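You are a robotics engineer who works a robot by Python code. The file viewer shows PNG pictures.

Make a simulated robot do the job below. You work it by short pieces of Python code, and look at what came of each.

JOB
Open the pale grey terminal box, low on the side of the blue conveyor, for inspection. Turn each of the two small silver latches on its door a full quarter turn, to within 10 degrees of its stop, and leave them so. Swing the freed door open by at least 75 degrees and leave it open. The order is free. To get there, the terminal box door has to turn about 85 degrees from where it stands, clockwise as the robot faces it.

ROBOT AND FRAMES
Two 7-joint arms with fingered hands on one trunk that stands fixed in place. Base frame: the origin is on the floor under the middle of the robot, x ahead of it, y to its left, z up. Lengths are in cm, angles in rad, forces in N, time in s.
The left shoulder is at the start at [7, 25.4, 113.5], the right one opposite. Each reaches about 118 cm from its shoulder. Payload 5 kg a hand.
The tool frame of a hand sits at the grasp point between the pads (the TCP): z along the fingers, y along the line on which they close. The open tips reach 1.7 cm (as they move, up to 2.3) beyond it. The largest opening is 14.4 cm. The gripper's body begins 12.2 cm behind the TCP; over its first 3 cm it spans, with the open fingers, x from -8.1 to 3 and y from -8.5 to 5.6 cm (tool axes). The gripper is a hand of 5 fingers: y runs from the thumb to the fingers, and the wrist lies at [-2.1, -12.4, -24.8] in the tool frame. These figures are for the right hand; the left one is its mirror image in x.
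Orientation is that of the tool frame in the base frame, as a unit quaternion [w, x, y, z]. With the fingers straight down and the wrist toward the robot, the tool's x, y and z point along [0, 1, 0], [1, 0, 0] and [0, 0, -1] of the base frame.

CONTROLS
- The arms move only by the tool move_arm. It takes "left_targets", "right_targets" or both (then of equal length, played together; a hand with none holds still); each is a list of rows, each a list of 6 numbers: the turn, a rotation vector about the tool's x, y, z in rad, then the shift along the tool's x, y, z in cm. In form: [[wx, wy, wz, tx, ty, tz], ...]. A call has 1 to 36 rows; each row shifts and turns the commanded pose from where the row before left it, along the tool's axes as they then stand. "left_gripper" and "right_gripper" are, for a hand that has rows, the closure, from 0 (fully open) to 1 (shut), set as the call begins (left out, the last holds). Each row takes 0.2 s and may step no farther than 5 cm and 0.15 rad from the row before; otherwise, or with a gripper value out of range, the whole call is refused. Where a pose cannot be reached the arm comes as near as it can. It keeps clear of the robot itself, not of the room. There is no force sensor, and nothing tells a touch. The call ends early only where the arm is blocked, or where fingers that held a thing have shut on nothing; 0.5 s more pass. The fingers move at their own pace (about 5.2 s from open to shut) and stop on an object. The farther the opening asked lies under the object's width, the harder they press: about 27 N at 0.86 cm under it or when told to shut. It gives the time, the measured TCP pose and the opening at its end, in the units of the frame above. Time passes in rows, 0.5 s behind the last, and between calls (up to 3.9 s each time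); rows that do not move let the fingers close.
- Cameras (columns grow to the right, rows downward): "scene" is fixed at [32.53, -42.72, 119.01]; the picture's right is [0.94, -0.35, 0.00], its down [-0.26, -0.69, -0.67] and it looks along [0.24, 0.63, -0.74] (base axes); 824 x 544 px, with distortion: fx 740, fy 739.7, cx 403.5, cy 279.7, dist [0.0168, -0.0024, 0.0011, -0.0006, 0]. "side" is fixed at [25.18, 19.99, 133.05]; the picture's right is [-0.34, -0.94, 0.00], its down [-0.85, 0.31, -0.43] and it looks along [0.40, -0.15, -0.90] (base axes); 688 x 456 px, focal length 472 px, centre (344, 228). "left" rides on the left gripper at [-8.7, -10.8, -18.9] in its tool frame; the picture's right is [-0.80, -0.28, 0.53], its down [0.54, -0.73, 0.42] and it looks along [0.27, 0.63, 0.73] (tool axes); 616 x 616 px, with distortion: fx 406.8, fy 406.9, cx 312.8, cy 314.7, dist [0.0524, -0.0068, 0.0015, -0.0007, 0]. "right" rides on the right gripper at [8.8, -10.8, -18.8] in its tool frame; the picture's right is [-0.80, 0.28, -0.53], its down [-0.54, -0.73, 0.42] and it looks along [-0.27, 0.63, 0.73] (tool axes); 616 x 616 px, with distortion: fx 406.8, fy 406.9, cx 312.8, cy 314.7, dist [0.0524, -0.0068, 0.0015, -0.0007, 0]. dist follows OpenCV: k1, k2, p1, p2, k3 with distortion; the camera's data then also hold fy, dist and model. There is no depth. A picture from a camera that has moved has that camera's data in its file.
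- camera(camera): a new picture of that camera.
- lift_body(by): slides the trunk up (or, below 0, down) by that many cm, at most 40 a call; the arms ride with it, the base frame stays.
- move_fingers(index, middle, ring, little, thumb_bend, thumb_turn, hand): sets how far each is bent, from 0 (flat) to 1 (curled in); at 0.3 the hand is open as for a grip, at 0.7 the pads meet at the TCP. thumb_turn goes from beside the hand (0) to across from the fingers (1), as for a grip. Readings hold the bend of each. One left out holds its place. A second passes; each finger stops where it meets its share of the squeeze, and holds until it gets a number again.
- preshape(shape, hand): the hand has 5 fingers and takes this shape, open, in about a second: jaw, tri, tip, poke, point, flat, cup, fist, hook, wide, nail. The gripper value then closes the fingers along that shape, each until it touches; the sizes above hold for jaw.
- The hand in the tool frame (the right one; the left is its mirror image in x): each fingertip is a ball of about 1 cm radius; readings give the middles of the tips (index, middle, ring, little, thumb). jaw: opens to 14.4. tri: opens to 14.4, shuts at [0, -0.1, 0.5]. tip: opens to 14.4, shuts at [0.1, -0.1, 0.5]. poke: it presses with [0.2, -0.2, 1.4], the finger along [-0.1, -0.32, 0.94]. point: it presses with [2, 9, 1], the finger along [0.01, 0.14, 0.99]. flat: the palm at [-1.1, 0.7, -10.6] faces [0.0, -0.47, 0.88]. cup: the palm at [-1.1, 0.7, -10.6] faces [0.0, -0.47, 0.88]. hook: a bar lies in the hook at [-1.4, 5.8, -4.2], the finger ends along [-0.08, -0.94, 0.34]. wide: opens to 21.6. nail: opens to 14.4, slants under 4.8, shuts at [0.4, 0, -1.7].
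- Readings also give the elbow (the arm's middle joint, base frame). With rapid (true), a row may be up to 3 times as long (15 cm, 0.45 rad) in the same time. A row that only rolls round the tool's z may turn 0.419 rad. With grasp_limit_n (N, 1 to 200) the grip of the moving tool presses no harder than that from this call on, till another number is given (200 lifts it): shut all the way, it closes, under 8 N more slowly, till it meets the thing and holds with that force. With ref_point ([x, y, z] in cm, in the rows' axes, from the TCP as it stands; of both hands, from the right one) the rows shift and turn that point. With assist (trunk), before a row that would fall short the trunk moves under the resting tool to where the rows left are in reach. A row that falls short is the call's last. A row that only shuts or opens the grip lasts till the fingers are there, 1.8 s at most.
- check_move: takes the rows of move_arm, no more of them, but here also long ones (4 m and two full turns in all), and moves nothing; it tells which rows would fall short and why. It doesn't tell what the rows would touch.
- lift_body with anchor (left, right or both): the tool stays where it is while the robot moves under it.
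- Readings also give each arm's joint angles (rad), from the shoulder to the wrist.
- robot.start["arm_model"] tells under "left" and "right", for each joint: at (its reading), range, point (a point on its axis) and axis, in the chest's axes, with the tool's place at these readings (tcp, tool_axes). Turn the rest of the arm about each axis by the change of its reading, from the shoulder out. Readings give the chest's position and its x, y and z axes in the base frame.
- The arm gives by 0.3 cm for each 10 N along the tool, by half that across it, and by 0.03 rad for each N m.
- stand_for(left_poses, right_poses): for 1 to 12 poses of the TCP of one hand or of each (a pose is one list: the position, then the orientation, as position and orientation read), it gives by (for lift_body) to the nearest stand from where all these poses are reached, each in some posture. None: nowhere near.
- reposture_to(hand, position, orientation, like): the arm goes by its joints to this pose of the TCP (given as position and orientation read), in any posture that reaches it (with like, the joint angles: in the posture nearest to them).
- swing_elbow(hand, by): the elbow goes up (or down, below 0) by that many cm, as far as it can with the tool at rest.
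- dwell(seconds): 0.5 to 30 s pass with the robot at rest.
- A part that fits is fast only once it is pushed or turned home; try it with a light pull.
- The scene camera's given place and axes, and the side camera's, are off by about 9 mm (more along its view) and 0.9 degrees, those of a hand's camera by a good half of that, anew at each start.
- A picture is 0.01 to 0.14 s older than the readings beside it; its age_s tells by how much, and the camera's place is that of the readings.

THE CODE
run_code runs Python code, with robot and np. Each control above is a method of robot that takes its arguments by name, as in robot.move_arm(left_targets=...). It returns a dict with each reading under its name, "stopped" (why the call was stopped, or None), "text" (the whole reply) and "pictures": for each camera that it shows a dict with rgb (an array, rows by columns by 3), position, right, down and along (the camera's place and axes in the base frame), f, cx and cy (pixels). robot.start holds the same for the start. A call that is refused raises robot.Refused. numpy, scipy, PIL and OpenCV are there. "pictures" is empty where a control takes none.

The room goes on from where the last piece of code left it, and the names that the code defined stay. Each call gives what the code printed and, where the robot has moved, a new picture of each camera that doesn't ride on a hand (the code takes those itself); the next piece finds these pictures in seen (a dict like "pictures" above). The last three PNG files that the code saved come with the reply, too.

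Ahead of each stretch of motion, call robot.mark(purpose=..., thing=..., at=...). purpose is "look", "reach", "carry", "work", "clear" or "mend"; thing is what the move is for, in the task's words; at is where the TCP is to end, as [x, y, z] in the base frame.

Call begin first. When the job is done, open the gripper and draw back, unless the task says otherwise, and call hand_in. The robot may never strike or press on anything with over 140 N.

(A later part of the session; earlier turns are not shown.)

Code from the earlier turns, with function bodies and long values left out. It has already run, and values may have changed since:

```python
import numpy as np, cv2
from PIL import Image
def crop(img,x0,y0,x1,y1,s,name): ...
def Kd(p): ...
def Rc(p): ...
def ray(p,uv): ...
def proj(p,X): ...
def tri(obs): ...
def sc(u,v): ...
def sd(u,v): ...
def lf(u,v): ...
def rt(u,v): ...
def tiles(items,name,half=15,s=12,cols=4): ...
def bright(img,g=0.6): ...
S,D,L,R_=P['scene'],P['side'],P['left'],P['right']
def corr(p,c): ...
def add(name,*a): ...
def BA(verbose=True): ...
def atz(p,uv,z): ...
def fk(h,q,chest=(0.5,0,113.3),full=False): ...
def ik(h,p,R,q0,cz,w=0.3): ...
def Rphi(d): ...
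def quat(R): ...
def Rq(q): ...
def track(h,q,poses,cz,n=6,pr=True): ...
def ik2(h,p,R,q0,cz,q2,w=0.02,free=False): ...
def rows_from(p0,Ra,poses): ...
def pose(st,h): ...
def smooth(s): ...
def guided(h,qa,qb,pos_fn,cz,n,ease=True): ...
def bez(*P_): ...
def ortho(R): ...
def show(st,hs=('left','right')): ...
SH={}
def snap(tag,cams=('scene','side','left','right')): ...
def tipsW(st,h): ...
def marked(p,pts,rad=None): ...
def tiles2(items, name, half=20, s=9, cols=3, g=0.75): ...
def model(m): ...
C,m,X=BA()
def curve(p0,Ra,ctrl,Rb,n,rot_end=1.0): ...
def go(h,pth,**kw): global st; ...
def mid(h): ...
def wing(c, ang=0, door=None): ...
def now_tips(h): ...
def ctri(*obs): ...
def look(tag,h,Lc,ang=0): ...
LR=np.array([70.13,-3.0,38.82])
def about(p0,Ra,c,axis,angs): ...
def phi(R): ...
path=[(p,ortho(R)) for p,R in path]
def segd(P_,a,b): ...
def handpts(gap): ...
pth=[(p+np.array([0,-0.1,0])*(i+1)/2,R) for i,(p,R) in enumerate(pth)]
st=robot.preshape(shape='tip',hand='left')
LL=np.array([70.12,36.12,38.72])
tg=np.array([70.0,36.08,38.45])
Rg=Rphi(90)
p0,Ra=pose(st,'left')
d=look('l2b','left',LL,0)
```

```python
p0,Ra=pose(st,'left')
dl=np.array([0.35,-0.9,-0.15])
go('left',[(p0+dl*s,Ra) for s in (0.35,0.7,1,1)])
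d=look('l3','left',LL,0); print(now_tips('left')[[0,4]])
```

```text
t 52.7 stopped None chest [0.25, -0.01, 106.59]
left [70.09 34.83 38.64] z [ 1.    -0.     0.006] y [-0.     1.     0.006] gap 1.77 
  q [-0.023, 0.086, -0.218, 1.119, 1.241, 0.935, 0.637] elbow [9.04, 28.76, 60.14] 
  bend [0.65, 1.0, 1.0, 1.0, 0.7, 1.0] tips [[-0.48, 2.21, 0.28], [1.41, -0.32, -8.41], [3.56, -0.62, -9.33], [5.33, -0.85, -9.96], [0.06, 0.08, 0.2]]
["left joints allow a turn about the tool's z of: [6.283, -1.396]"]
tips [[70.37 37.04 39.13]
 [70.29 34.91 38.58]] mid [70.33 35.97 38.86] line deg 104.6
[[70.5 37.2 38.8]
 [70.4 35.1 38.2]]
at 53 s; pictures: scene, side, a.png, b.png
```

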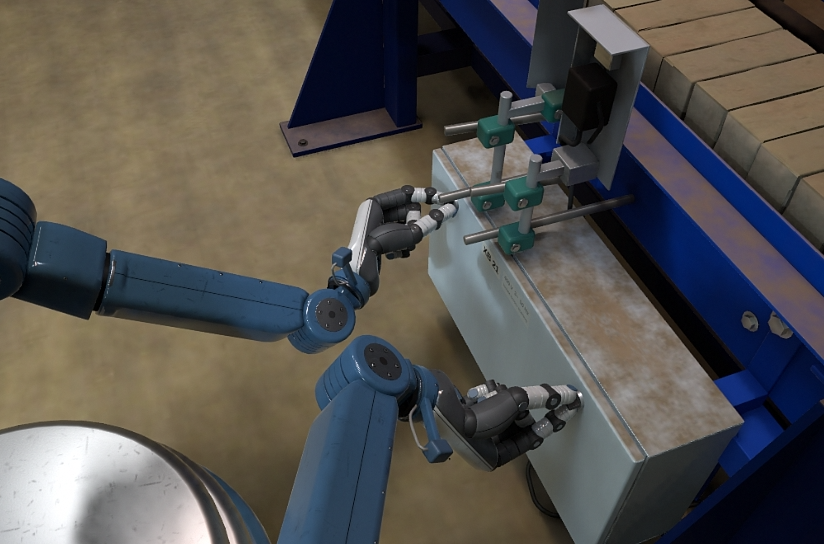

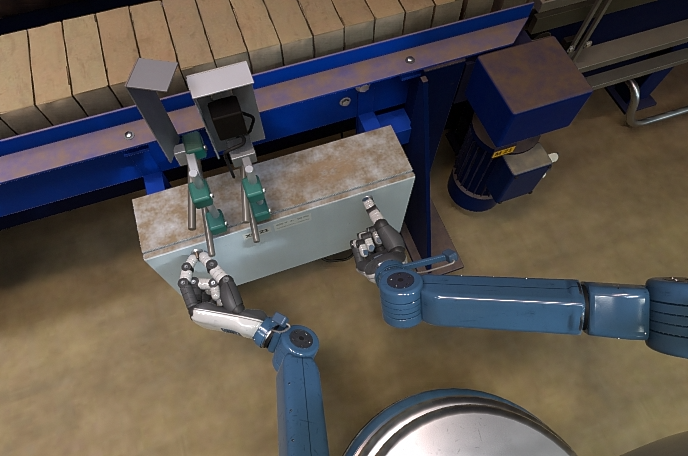

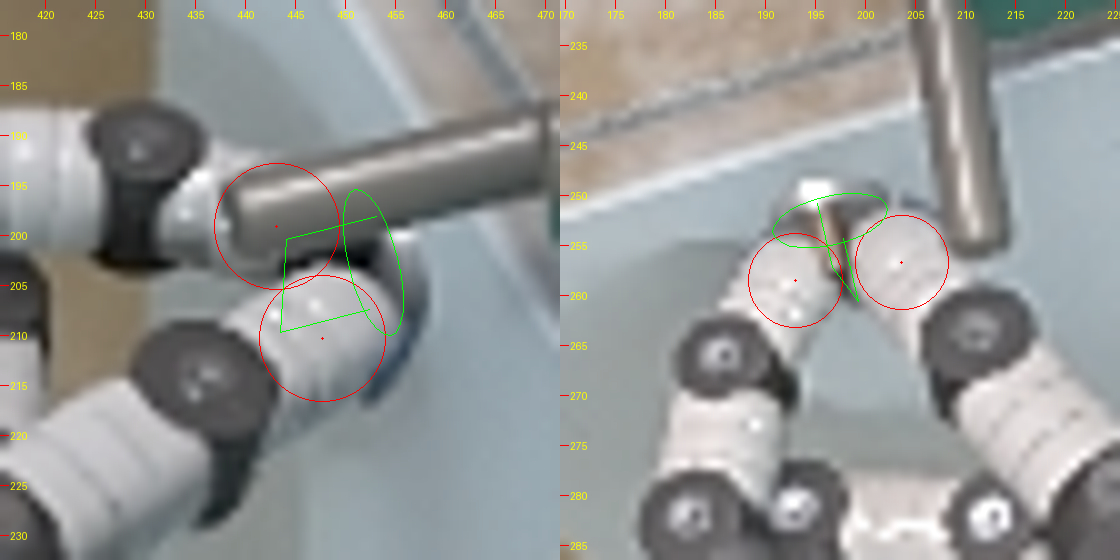

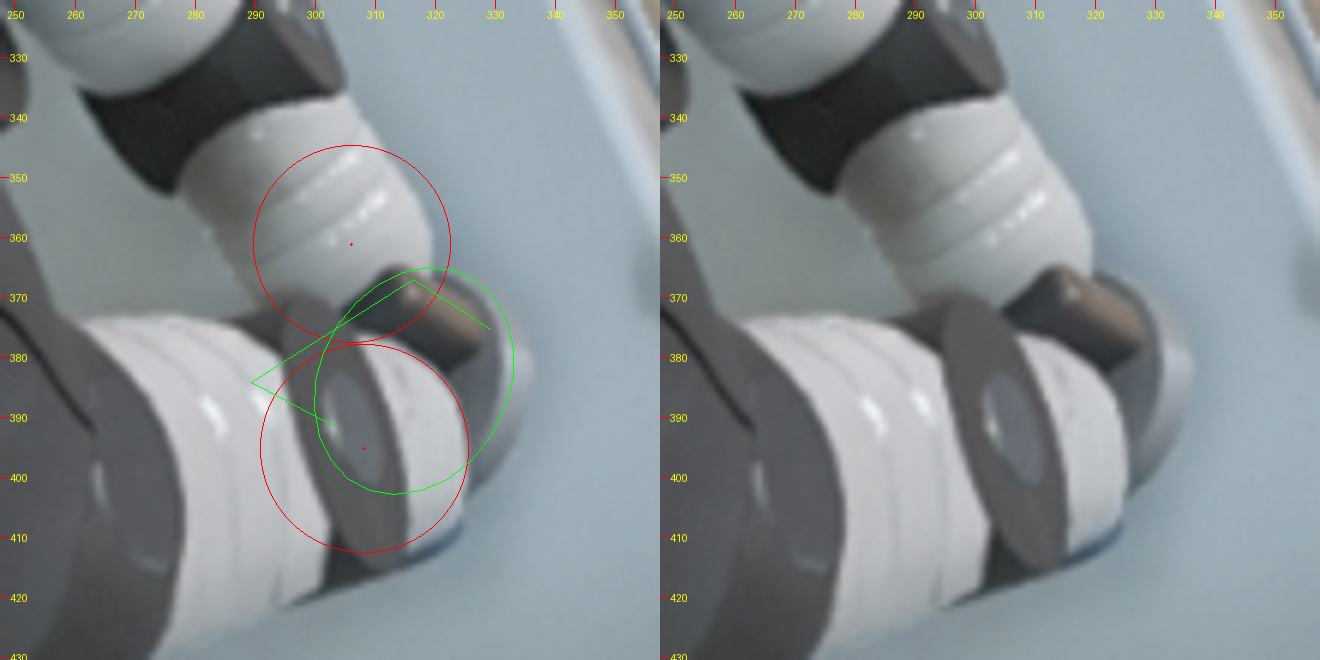

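```python
p0,Ra=pose(st,'left'); cL=np.array([70.1,36.03,38.8])
pth=about(p0,Ra,cL,[1,0,0],np.linspace(0,-32,6)[1:])
pth=[(p+np.array([0.1,0,0.1])*(i+1)/5,R) for i,(p,R) in enumerate(pth)]
robot.mark(purpose='work',thing='left silver latch',at=[70.2,35.9,39.9])
go('left',pth)
d=look('l4','left',LL,-17); print(now_tips('left')[[0,4]])
```

```text
t 54.1 stopped None chest [0.24, 0.03, 106.56]
left [70.27 35.22 39.36] z [1.    0.012 0.005] y [-0.007  0.85  -0.527] gap 1.69 
  q [-0.091, 0.168, -0.267, 1.401, 1.864, 0.782, 0.576] elbow [6.11, 32.06, 59.91] 
  bend [0.67, 1.0, 1.0, 1.0, 0.7, 1.0] tips [[-0.37, 1.99, 0.2], [1.27, -0.3, -8.4], [3.56, -0.62, -9.33], [5.33, -0.85, -9.96], [0.53, 0.12, 0.15]]
["left joints allow a turn about the tool's z of: [6.283, -0.873]"]
tips [[70.45 37.11 38.63]
 [70.42 35.04 38.85]] mid [70.44 36.08 38.74] line deg 83.9
[[70.5 37.  38.3]
 [70.5 35.  38.5]]
at 54 s; pictures: scene, side, a.png, b.png
```

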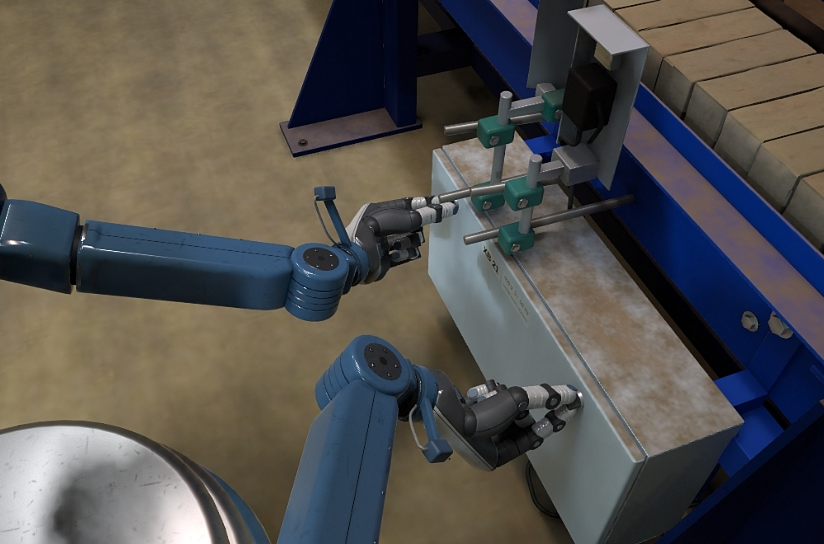

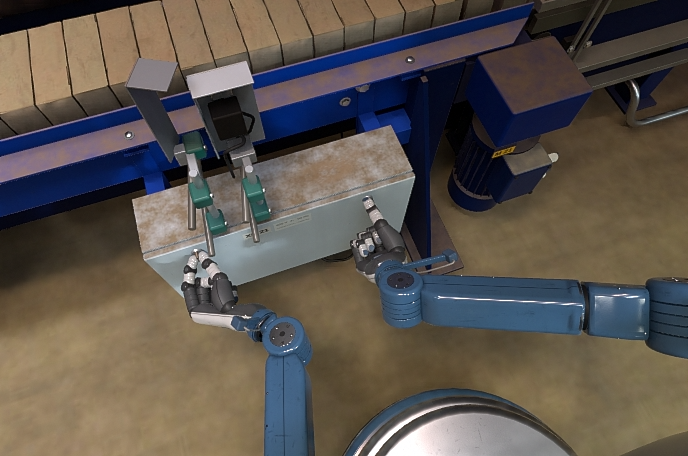

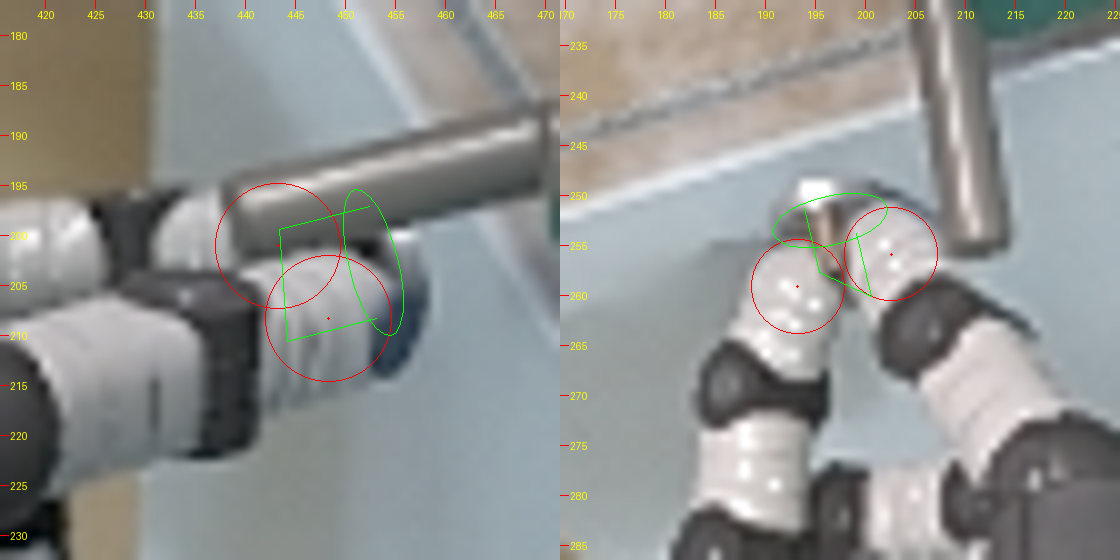

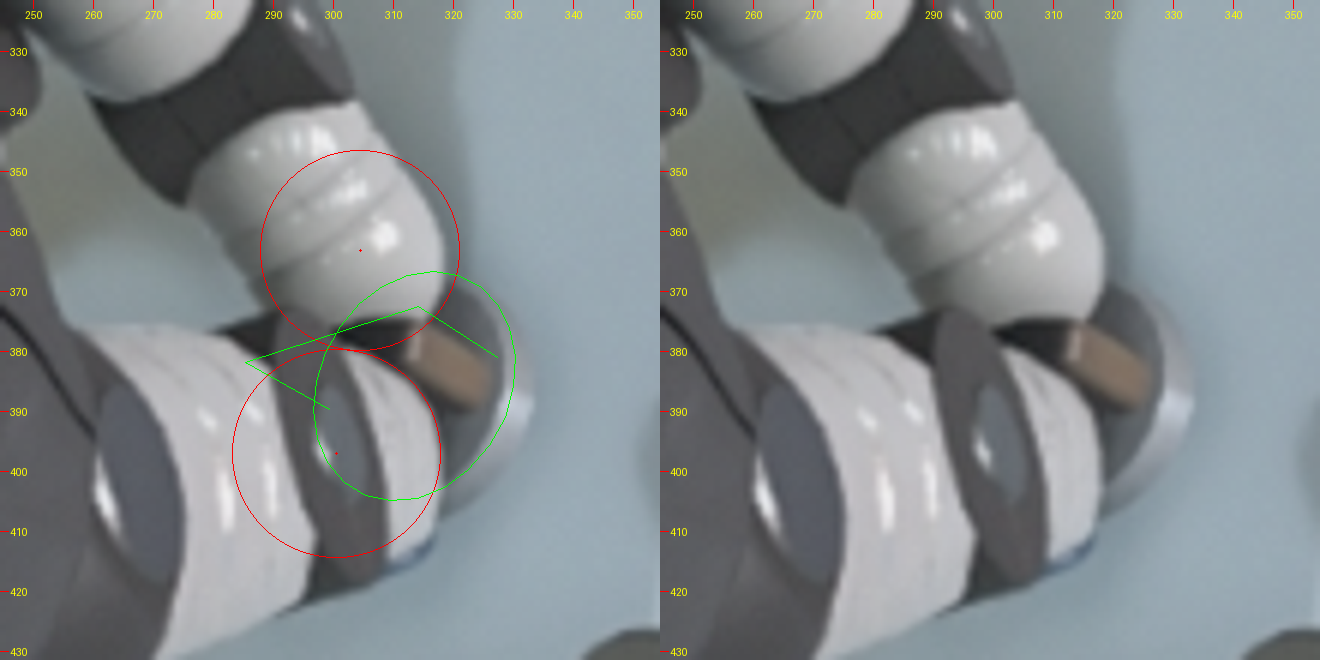

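```python
p0,Ra=pose(st,'left'); cL=np.array([70.1,36.08,38.75])
print(robot.check_move(left_targets=rows_from(p0,Ra,about(p0,Ra,cL,[1,0,0],-np.arange(8,121,8))))['text'])
pth=about(p0,Ra,cL,[1,0,0],np.linspace(0,-20,5)[1:])
pth=[(p+np.array([0,0,0.1])*(i+1)/4,R) for i,(p,R) in enumerate(pth)]
go('left',pth)
d=look('l5','left',LL,-10); print(now_tips('left')[[0,4]])
```

```text
every row is in reach
left fingertips at the last pose, as now bent (base frame): [[70.5, 35.4, 37.6], [62.0, 36.7, 40.3], [61.1, 35.9, 42.5], [60.4, 35.3, 44.1], [70.5, 36.6, 39.2]]
t 55.2 stopped None chest [0.28, 0.02, 106.55]
left [70.26 35.48 39.65] z [1.    0.015 0.002] y [-0.008  0.619 -0.785] gap 1.66 
  q [-0.119, 0.227, -0.253, 1.531, 2.274, 0.703, 0.531] elbow [4.71, 35.11, 61.04] 
  bend [0.67, 1.0, 1.0, 1.0, 0.7, 1.0] tips [[-0.37, 1.99, 0.2], [1.27, -0.3, -8.4], [3.56, -0.62, -9.33], [5.33, -0.85, -9.96], [0.75, 0.17, 0.21]]
["left joints allow a turn about the tool's z of: [6.283, -0.524]"]
tips [[70.44 37.01 38.32]
 [70.48 35.   39.05]] mid [70.46 36.   38.68] line deg 69.9
[[70.5 36.9 38.1]
 [70.5 34.9 38.8]]
at 55 s; pictures: scene, side, a.png, b.png
```

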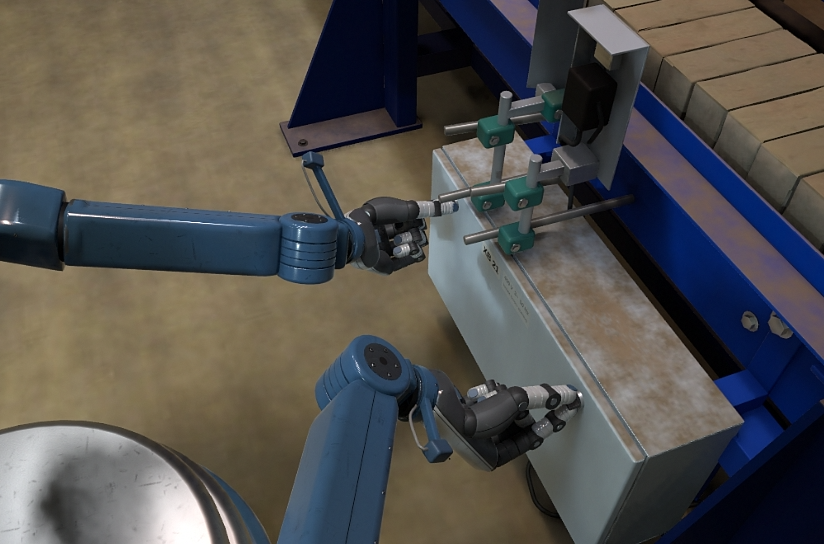

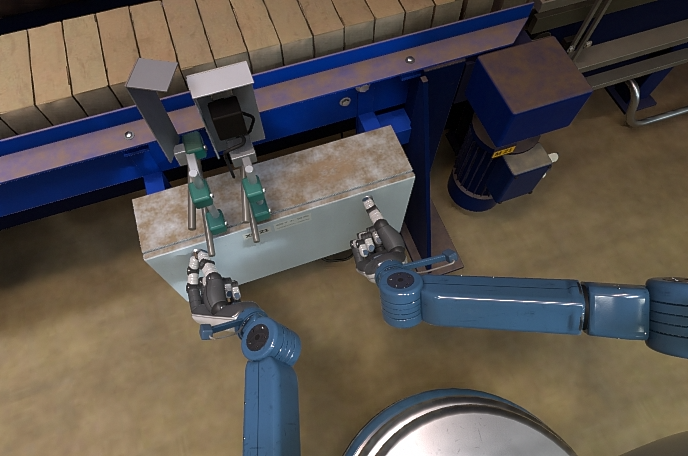

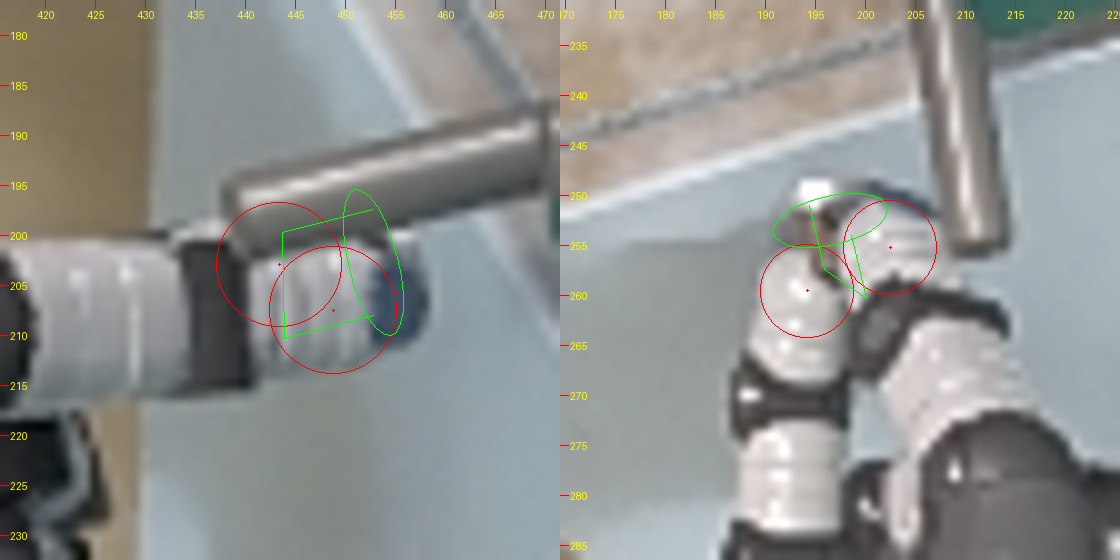

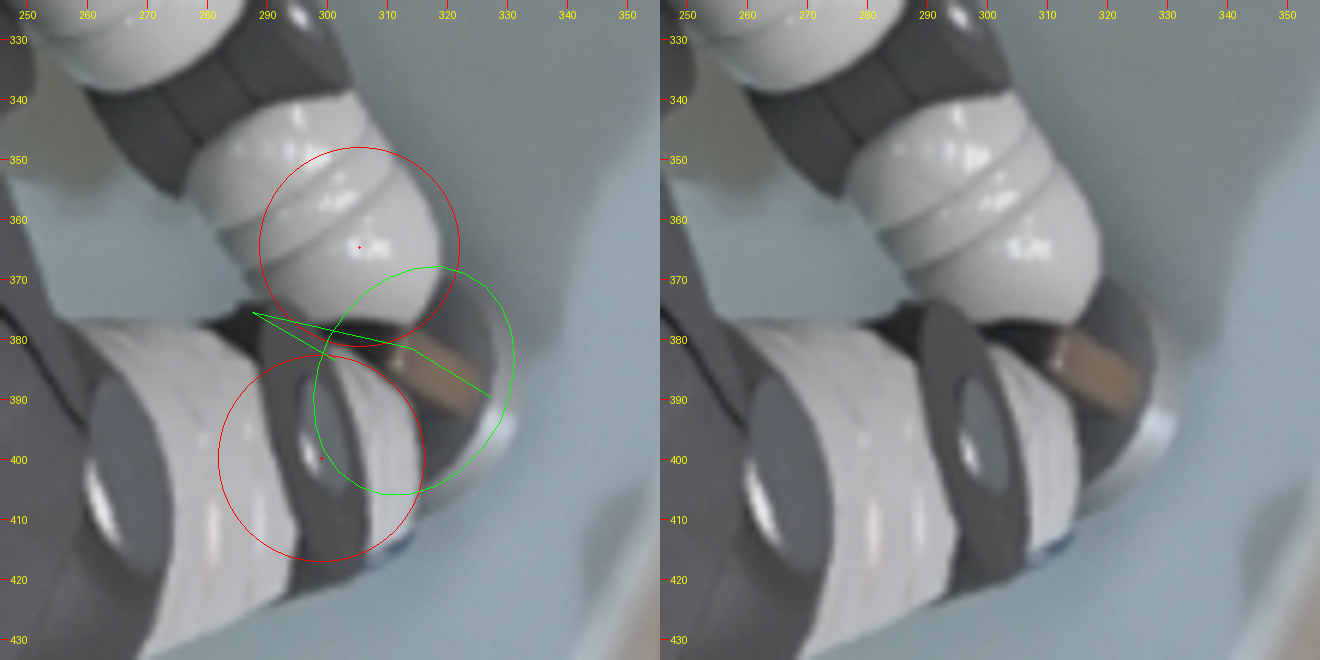

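```python
Dc=corr(D,C['side']); kn=atz(Dc,(207,281),37.2); print('middle knuckle',kn,'rod end x',X['rod3'][0])
p0,Ra=pose(st,'left'); cL=np.array([70.1,36.03,38.72])
s_=np.linspace(0,1,15)[1:]
pth=about(p0,Ra,cL,[1,0,0],-76*(0.6*s_+0.4*smooth(s_)))
t=robot.check_move(left_targets=rows_from(p0,Ra,pth))['text']; print(t)
if t.startswith('every') and kn[0]+1.2+0.2<X['rod3'][0]:
    robot.mark(purpose='work',thing='left silver latch',at=list(map(float,pth[-1][0])))
    go('left',pth); show(st,['right'])
    d=look('l6','left',LL,-90); print(now_tips('left')[[0,4]])
```

```text
middle knuckle [65.28240317 35.66419376 37.2       ] rod end x 67.58007613263277
every row is in reach
left fingertips at the last pose, as now bent (base frame): [[70.5, 35.8, 37.4], [62.0, 35.9, 40.4], [61.1, 34.3, 42.1], [60.4, 33.1, 43.3], [70.5, 36.0, 39.5]]
t 58.4 stopped None chest [0.36, 0.18, 106.68]
left [70.19 36.75 39.28] z [ 1.    -0.001 -0.021] y [-0.017 -0.612 -0.791] gap 1.37 
  q [0.075, 0.836, -0.745, 1.538, 2.688, 0.068, 2.005] elbow [12.33, 58.54, 73.82] 
  bend [0.69, 1.0, 1.0, 1.0, 0.7, 1.0] tips [[-0.45, 1.8, 0.18], [1.27, -0.3, -8.4], [3.56, -0.62, -9.33], [5.33, -0.85, -9.96], [0.85, 0.08, 0.2]]
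["left joints allow a turn about the tool's z of: [6.283, -1.92]"]
t 58.4 stopped None chest [0.36, 0.18, 106.68]
right [69.97 -3.05 38.82] z [ 1.    -0.006  0.002] y [ 0.001 -0.165 -0.986] gap 0.12 
  q [0.379, 0.272, -1.246, 1.429, 2.616, 1.152, 1.372] elbow [24.94, -34.93, 64.53] 
  bend [0.7, 1.0, 1.0, 1.0, 0.7, 1.0] tips [[0.2, 1.03, 0.52], [-1.18, -0.3, -8.26], [-3.56, -0.63, -9.33], [-5.14, -0.85, -10.02], [-0.46, -1.18, 0.37]]
tips [[70.33 36.01 37.58]
 [70.4  36.03 39.73]] mid [70.37 36.02 38.65] line deg -0.6
[[70.5 35.9 37.6]
 [70.5 35.9 39.7]]
at 58 s; pictures: scene, side, a.png, b.png
```

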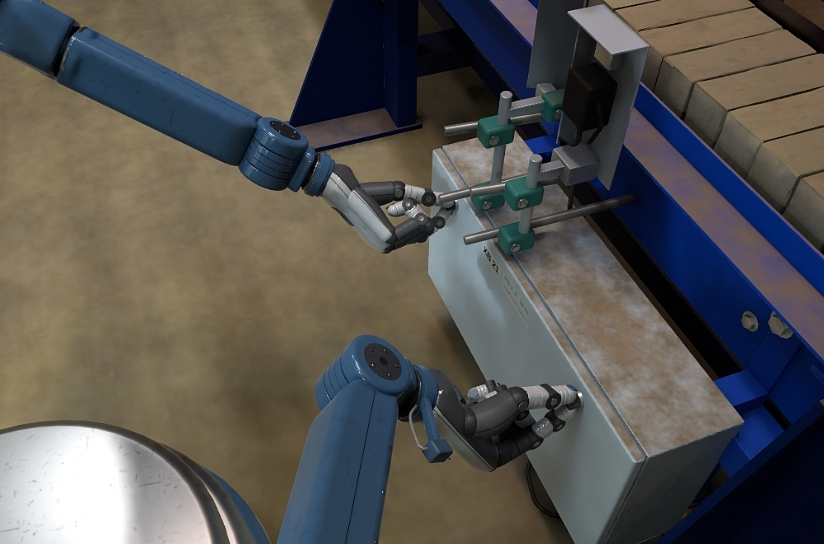

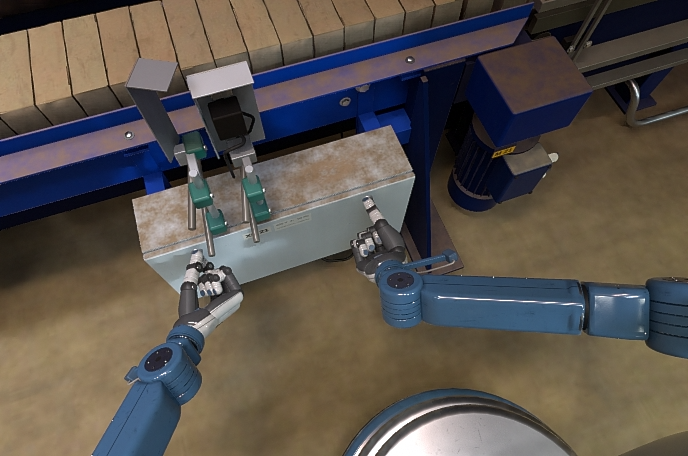

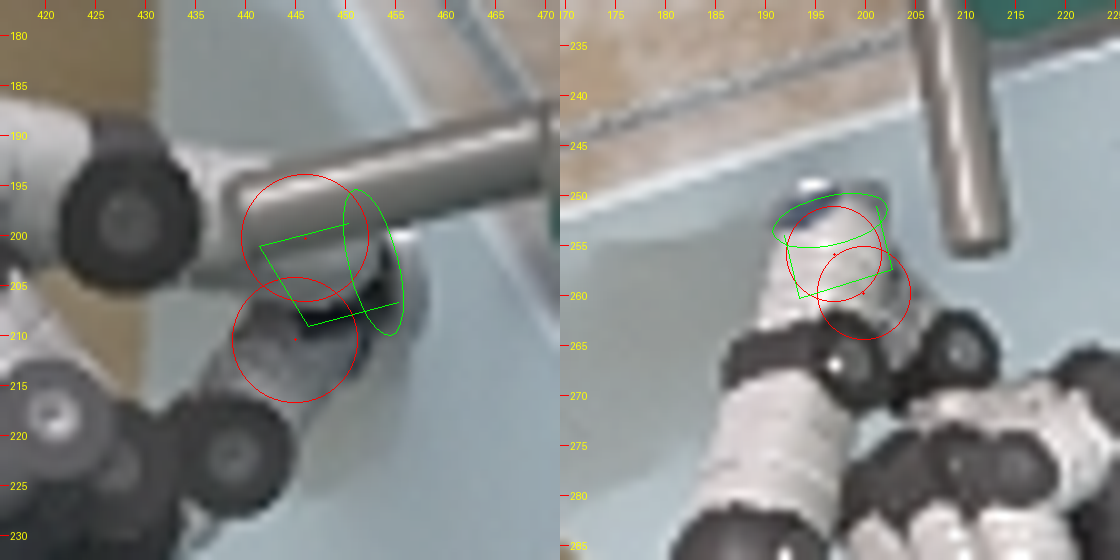

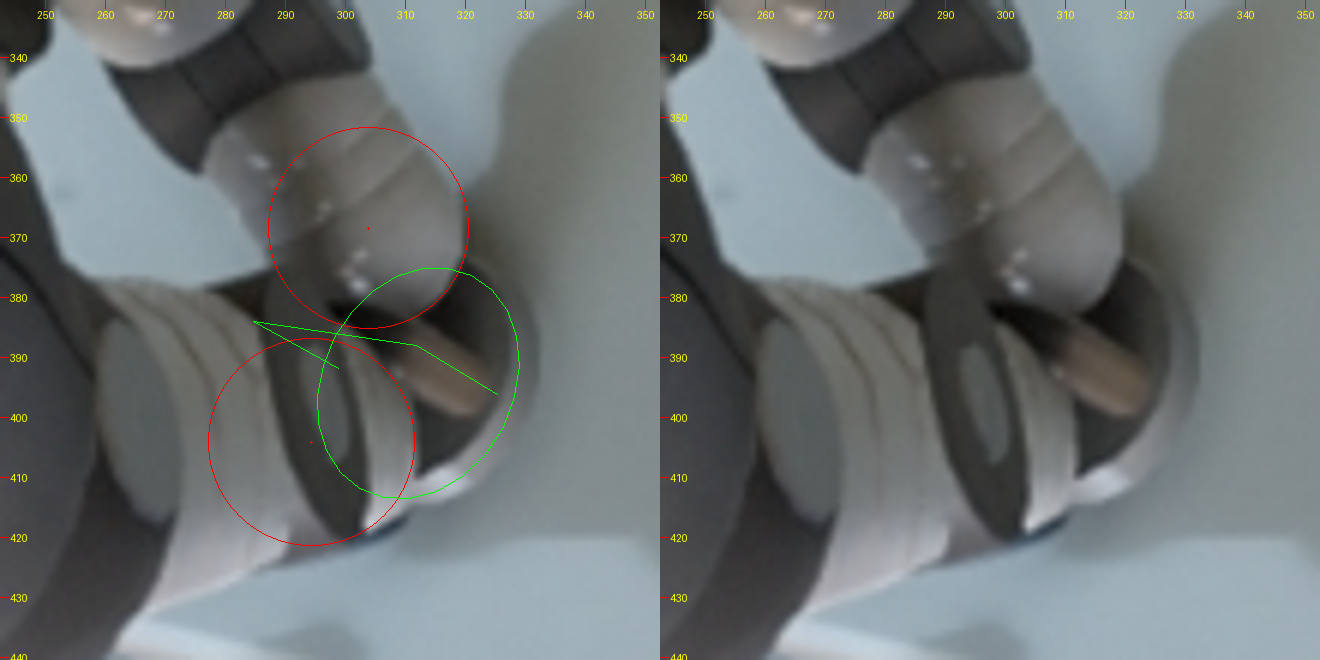

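```python
p0,Ra=pose(st,'left'); cL=np.array([70.1,36.03,38.68])
pth=about(p0,Ra,cL,[1,0,0],[-4.5,-9.5,-14])
go('left',pth)
d=look('l7','left',LL,-90); print(now_tips('left')[[0,4]])
tiles2([(SH[t]['left'],LL,[],wing(LL,a) if k else []) for k in (0,1) for t,a in (('l4',0),('l6',-90),('l7',-90))],'c.png',half=34,s=7,cols=3,g=0.5)
```

```text
t 59.4 stopped None chest [0.37, 0.17, 106.68]
left [70.16 36.88 39.29] z [ 1.    -0.009 -0.018] y [-0.018 -0.786 -0.618] gap 1.42 
  q [-0.021, 0.74, -0.531, 1.45, 2.541, -0.208, 2.218] elbow [9.51, 55.62, 71.05] 
  bend [0.69, 1.0, 1.0, 1.0, 0.7, 1.0] tips [[-0.45, 1.8, 0.18], [1.34, -0.22, -8.3], [3.56, -0.62, -9.33], [5.33, -0.85, -9.96], [0.96, 0.25, 0.17]]
["left joints allow a turn about the tool's z of: [6.283, -1.745]"]
tips [[70.3  35.74 37.82]
 [70.33 36.09 39.89]] mid [70.32 35.91 38.85] line deg -9.6
[[70.5 35.6 37.6]
 [70.5 36.  39.7]]
at 59 s; pictures: scene, side, a.png, b.png, c.png
```

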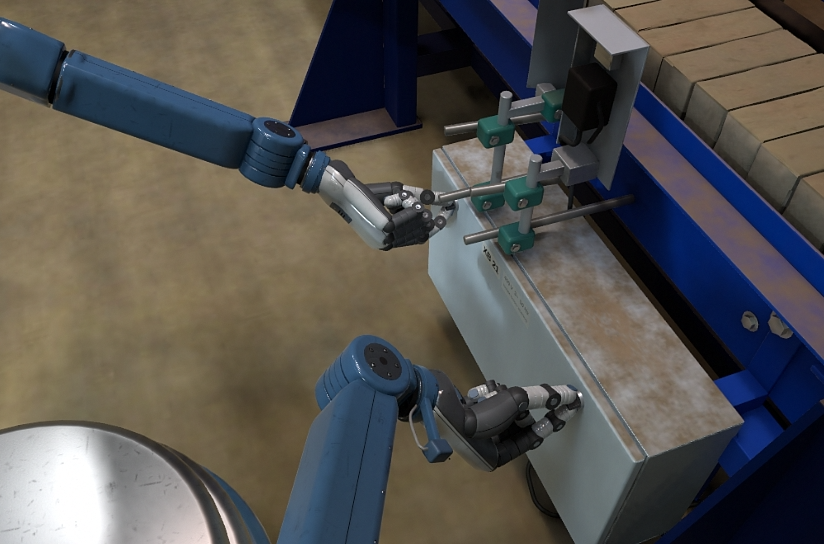

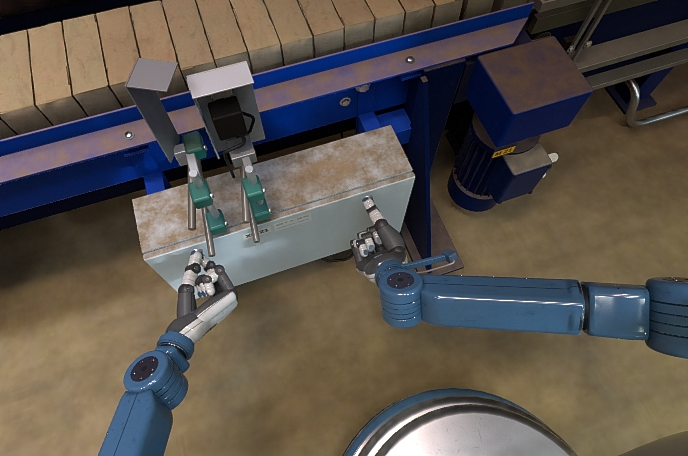

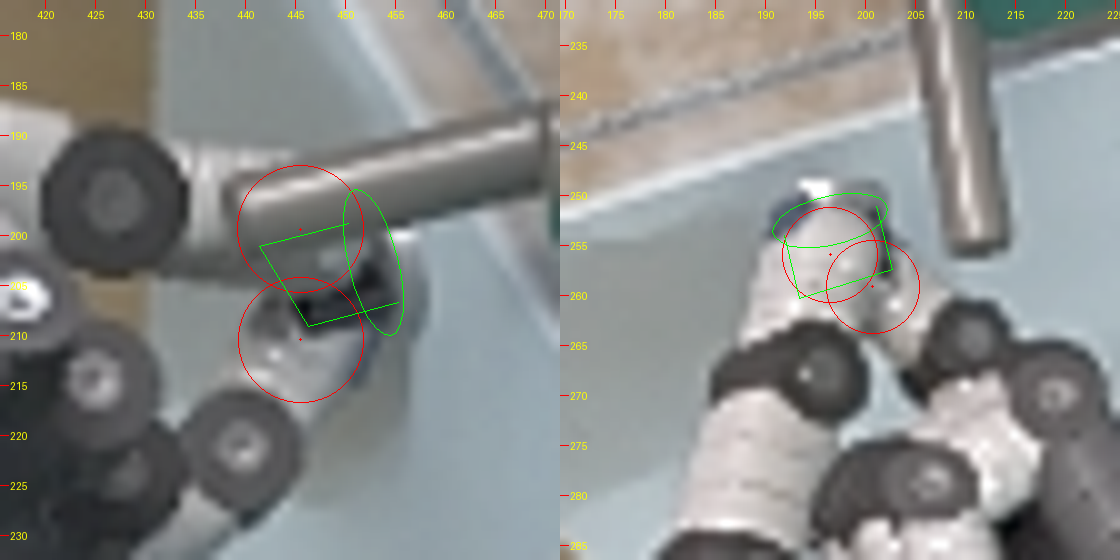

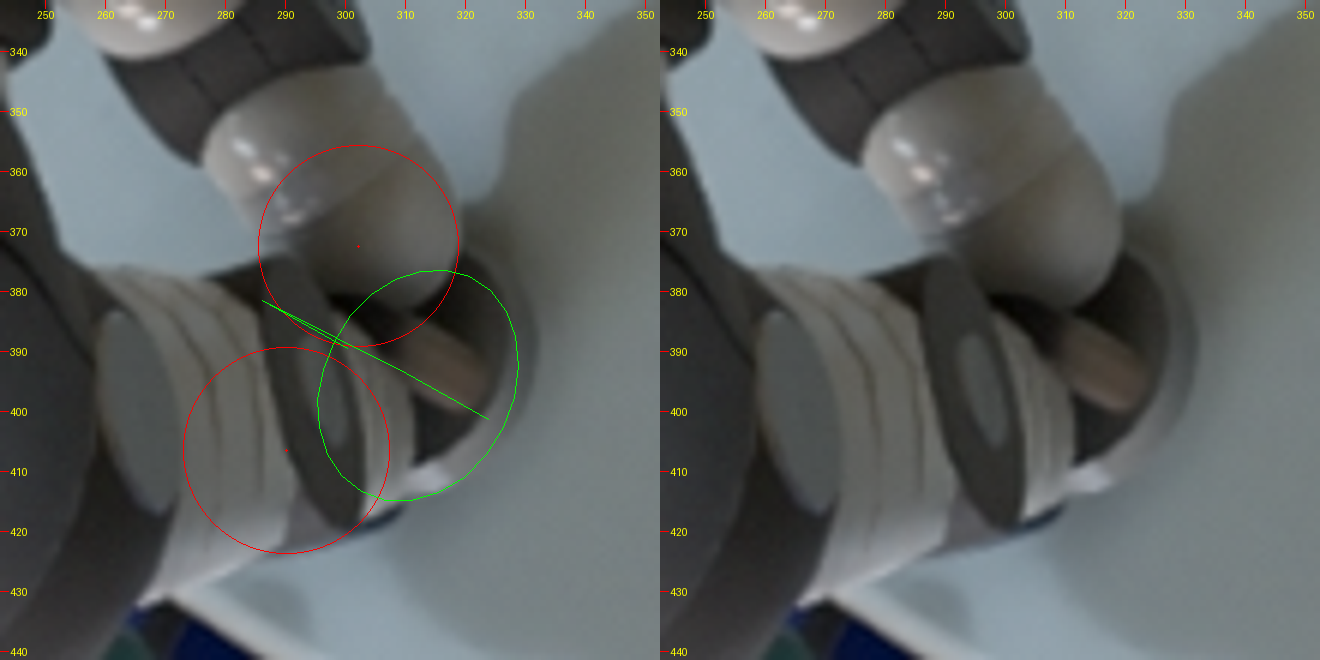

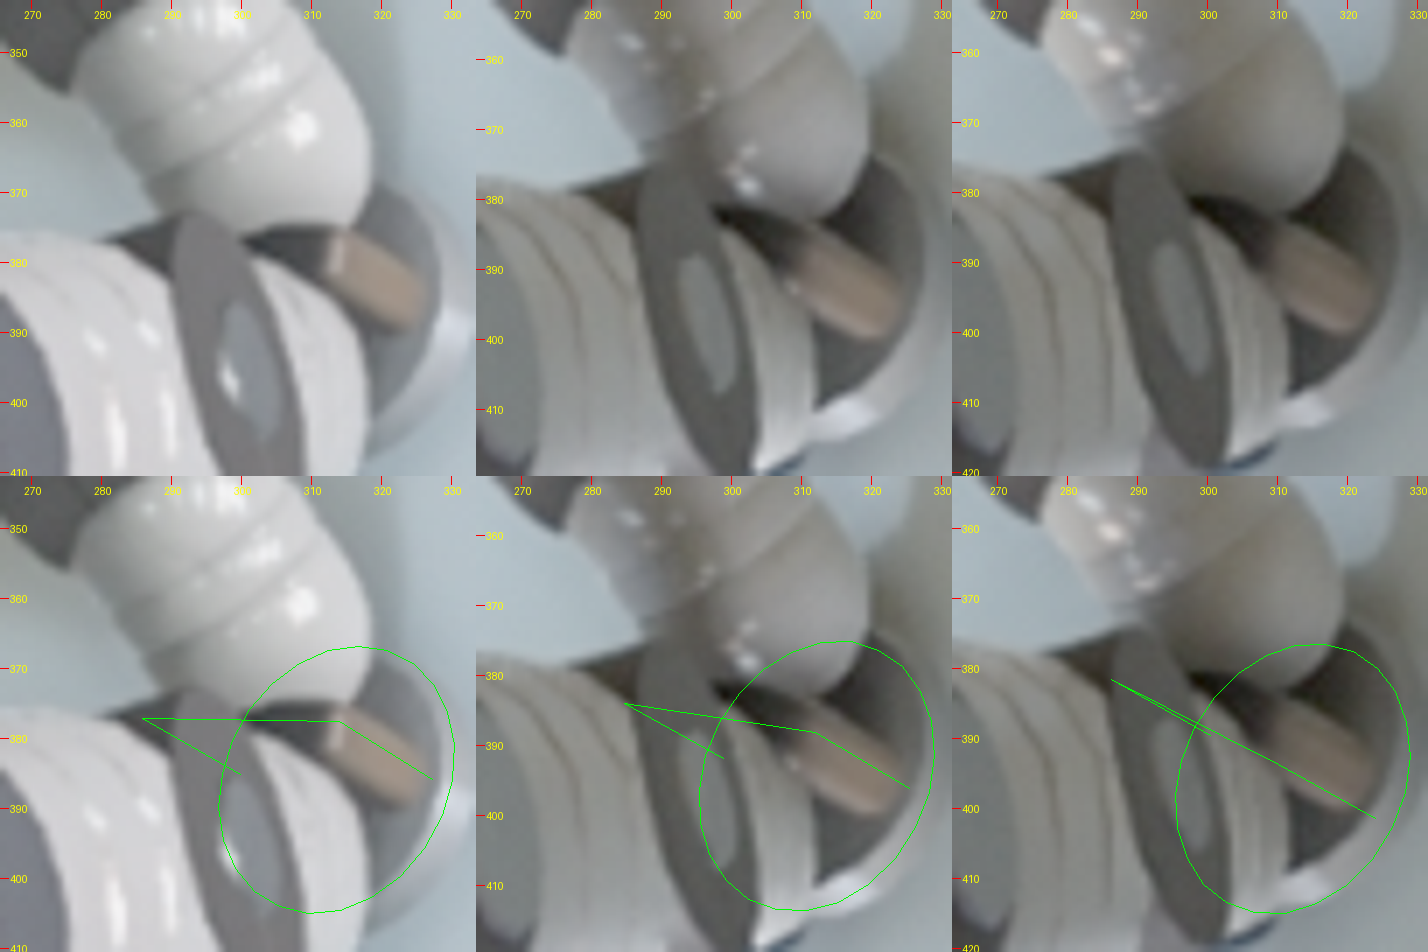

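```python
p0,Ra=pose(st,'left'); cL=np.array([70.1,35.98,38.78])
pth=about(p0,Ra,cL,[1,0,0],[-3.5,-7])
go('left',pth)
d=look('l8','left',LL,-90); print(now_tips('left')[[0,4]])
tiles2([(SH[t]['left'],LL,[],wing(LL,a) if k else []) for k in (0,1) for t,a in (('l6',-90),('l7',-90),('l8',-90))],'c.png',half=34,s=7,cols=3,g=0.5)
```

```text
t 60.1 stopped None chest [0.37, 0.19, 106.36]
left [70.18 37.   39.17] z [ 1.    -0.013 -0.023] y [-0.023 -0.855 -0.519] gap 1.43 
  q [-0.042, 0.693, -0.449, 1.408, 2.531, -0.33, 2.276] elbow [8.67, 53.91, 69.31] 
  bend [0.69, 1.0, 1.0, 1.0, 0.7, 1.0] tips [[-0.45, 1.8, 0.18], [1.34, -0.22, -8.3], [3.56, -0.62, -9.33], [5.33, -0.85, -9.96], [0.94, 0.16, 0.15]]
["left joints allow a turn about the tool's z of: [6.283, -1.571]"]
tips [[70.31 35.69 37.85]
 [70.34 36.37 39.89]] mid [70.33 36.03 38.87] line deg -18.4
[[70.5 35.5 37.7]
 [70.4 36.2 39.7]]
at 60 s; pictures: scene, side, a.png, b.png, c.png
```

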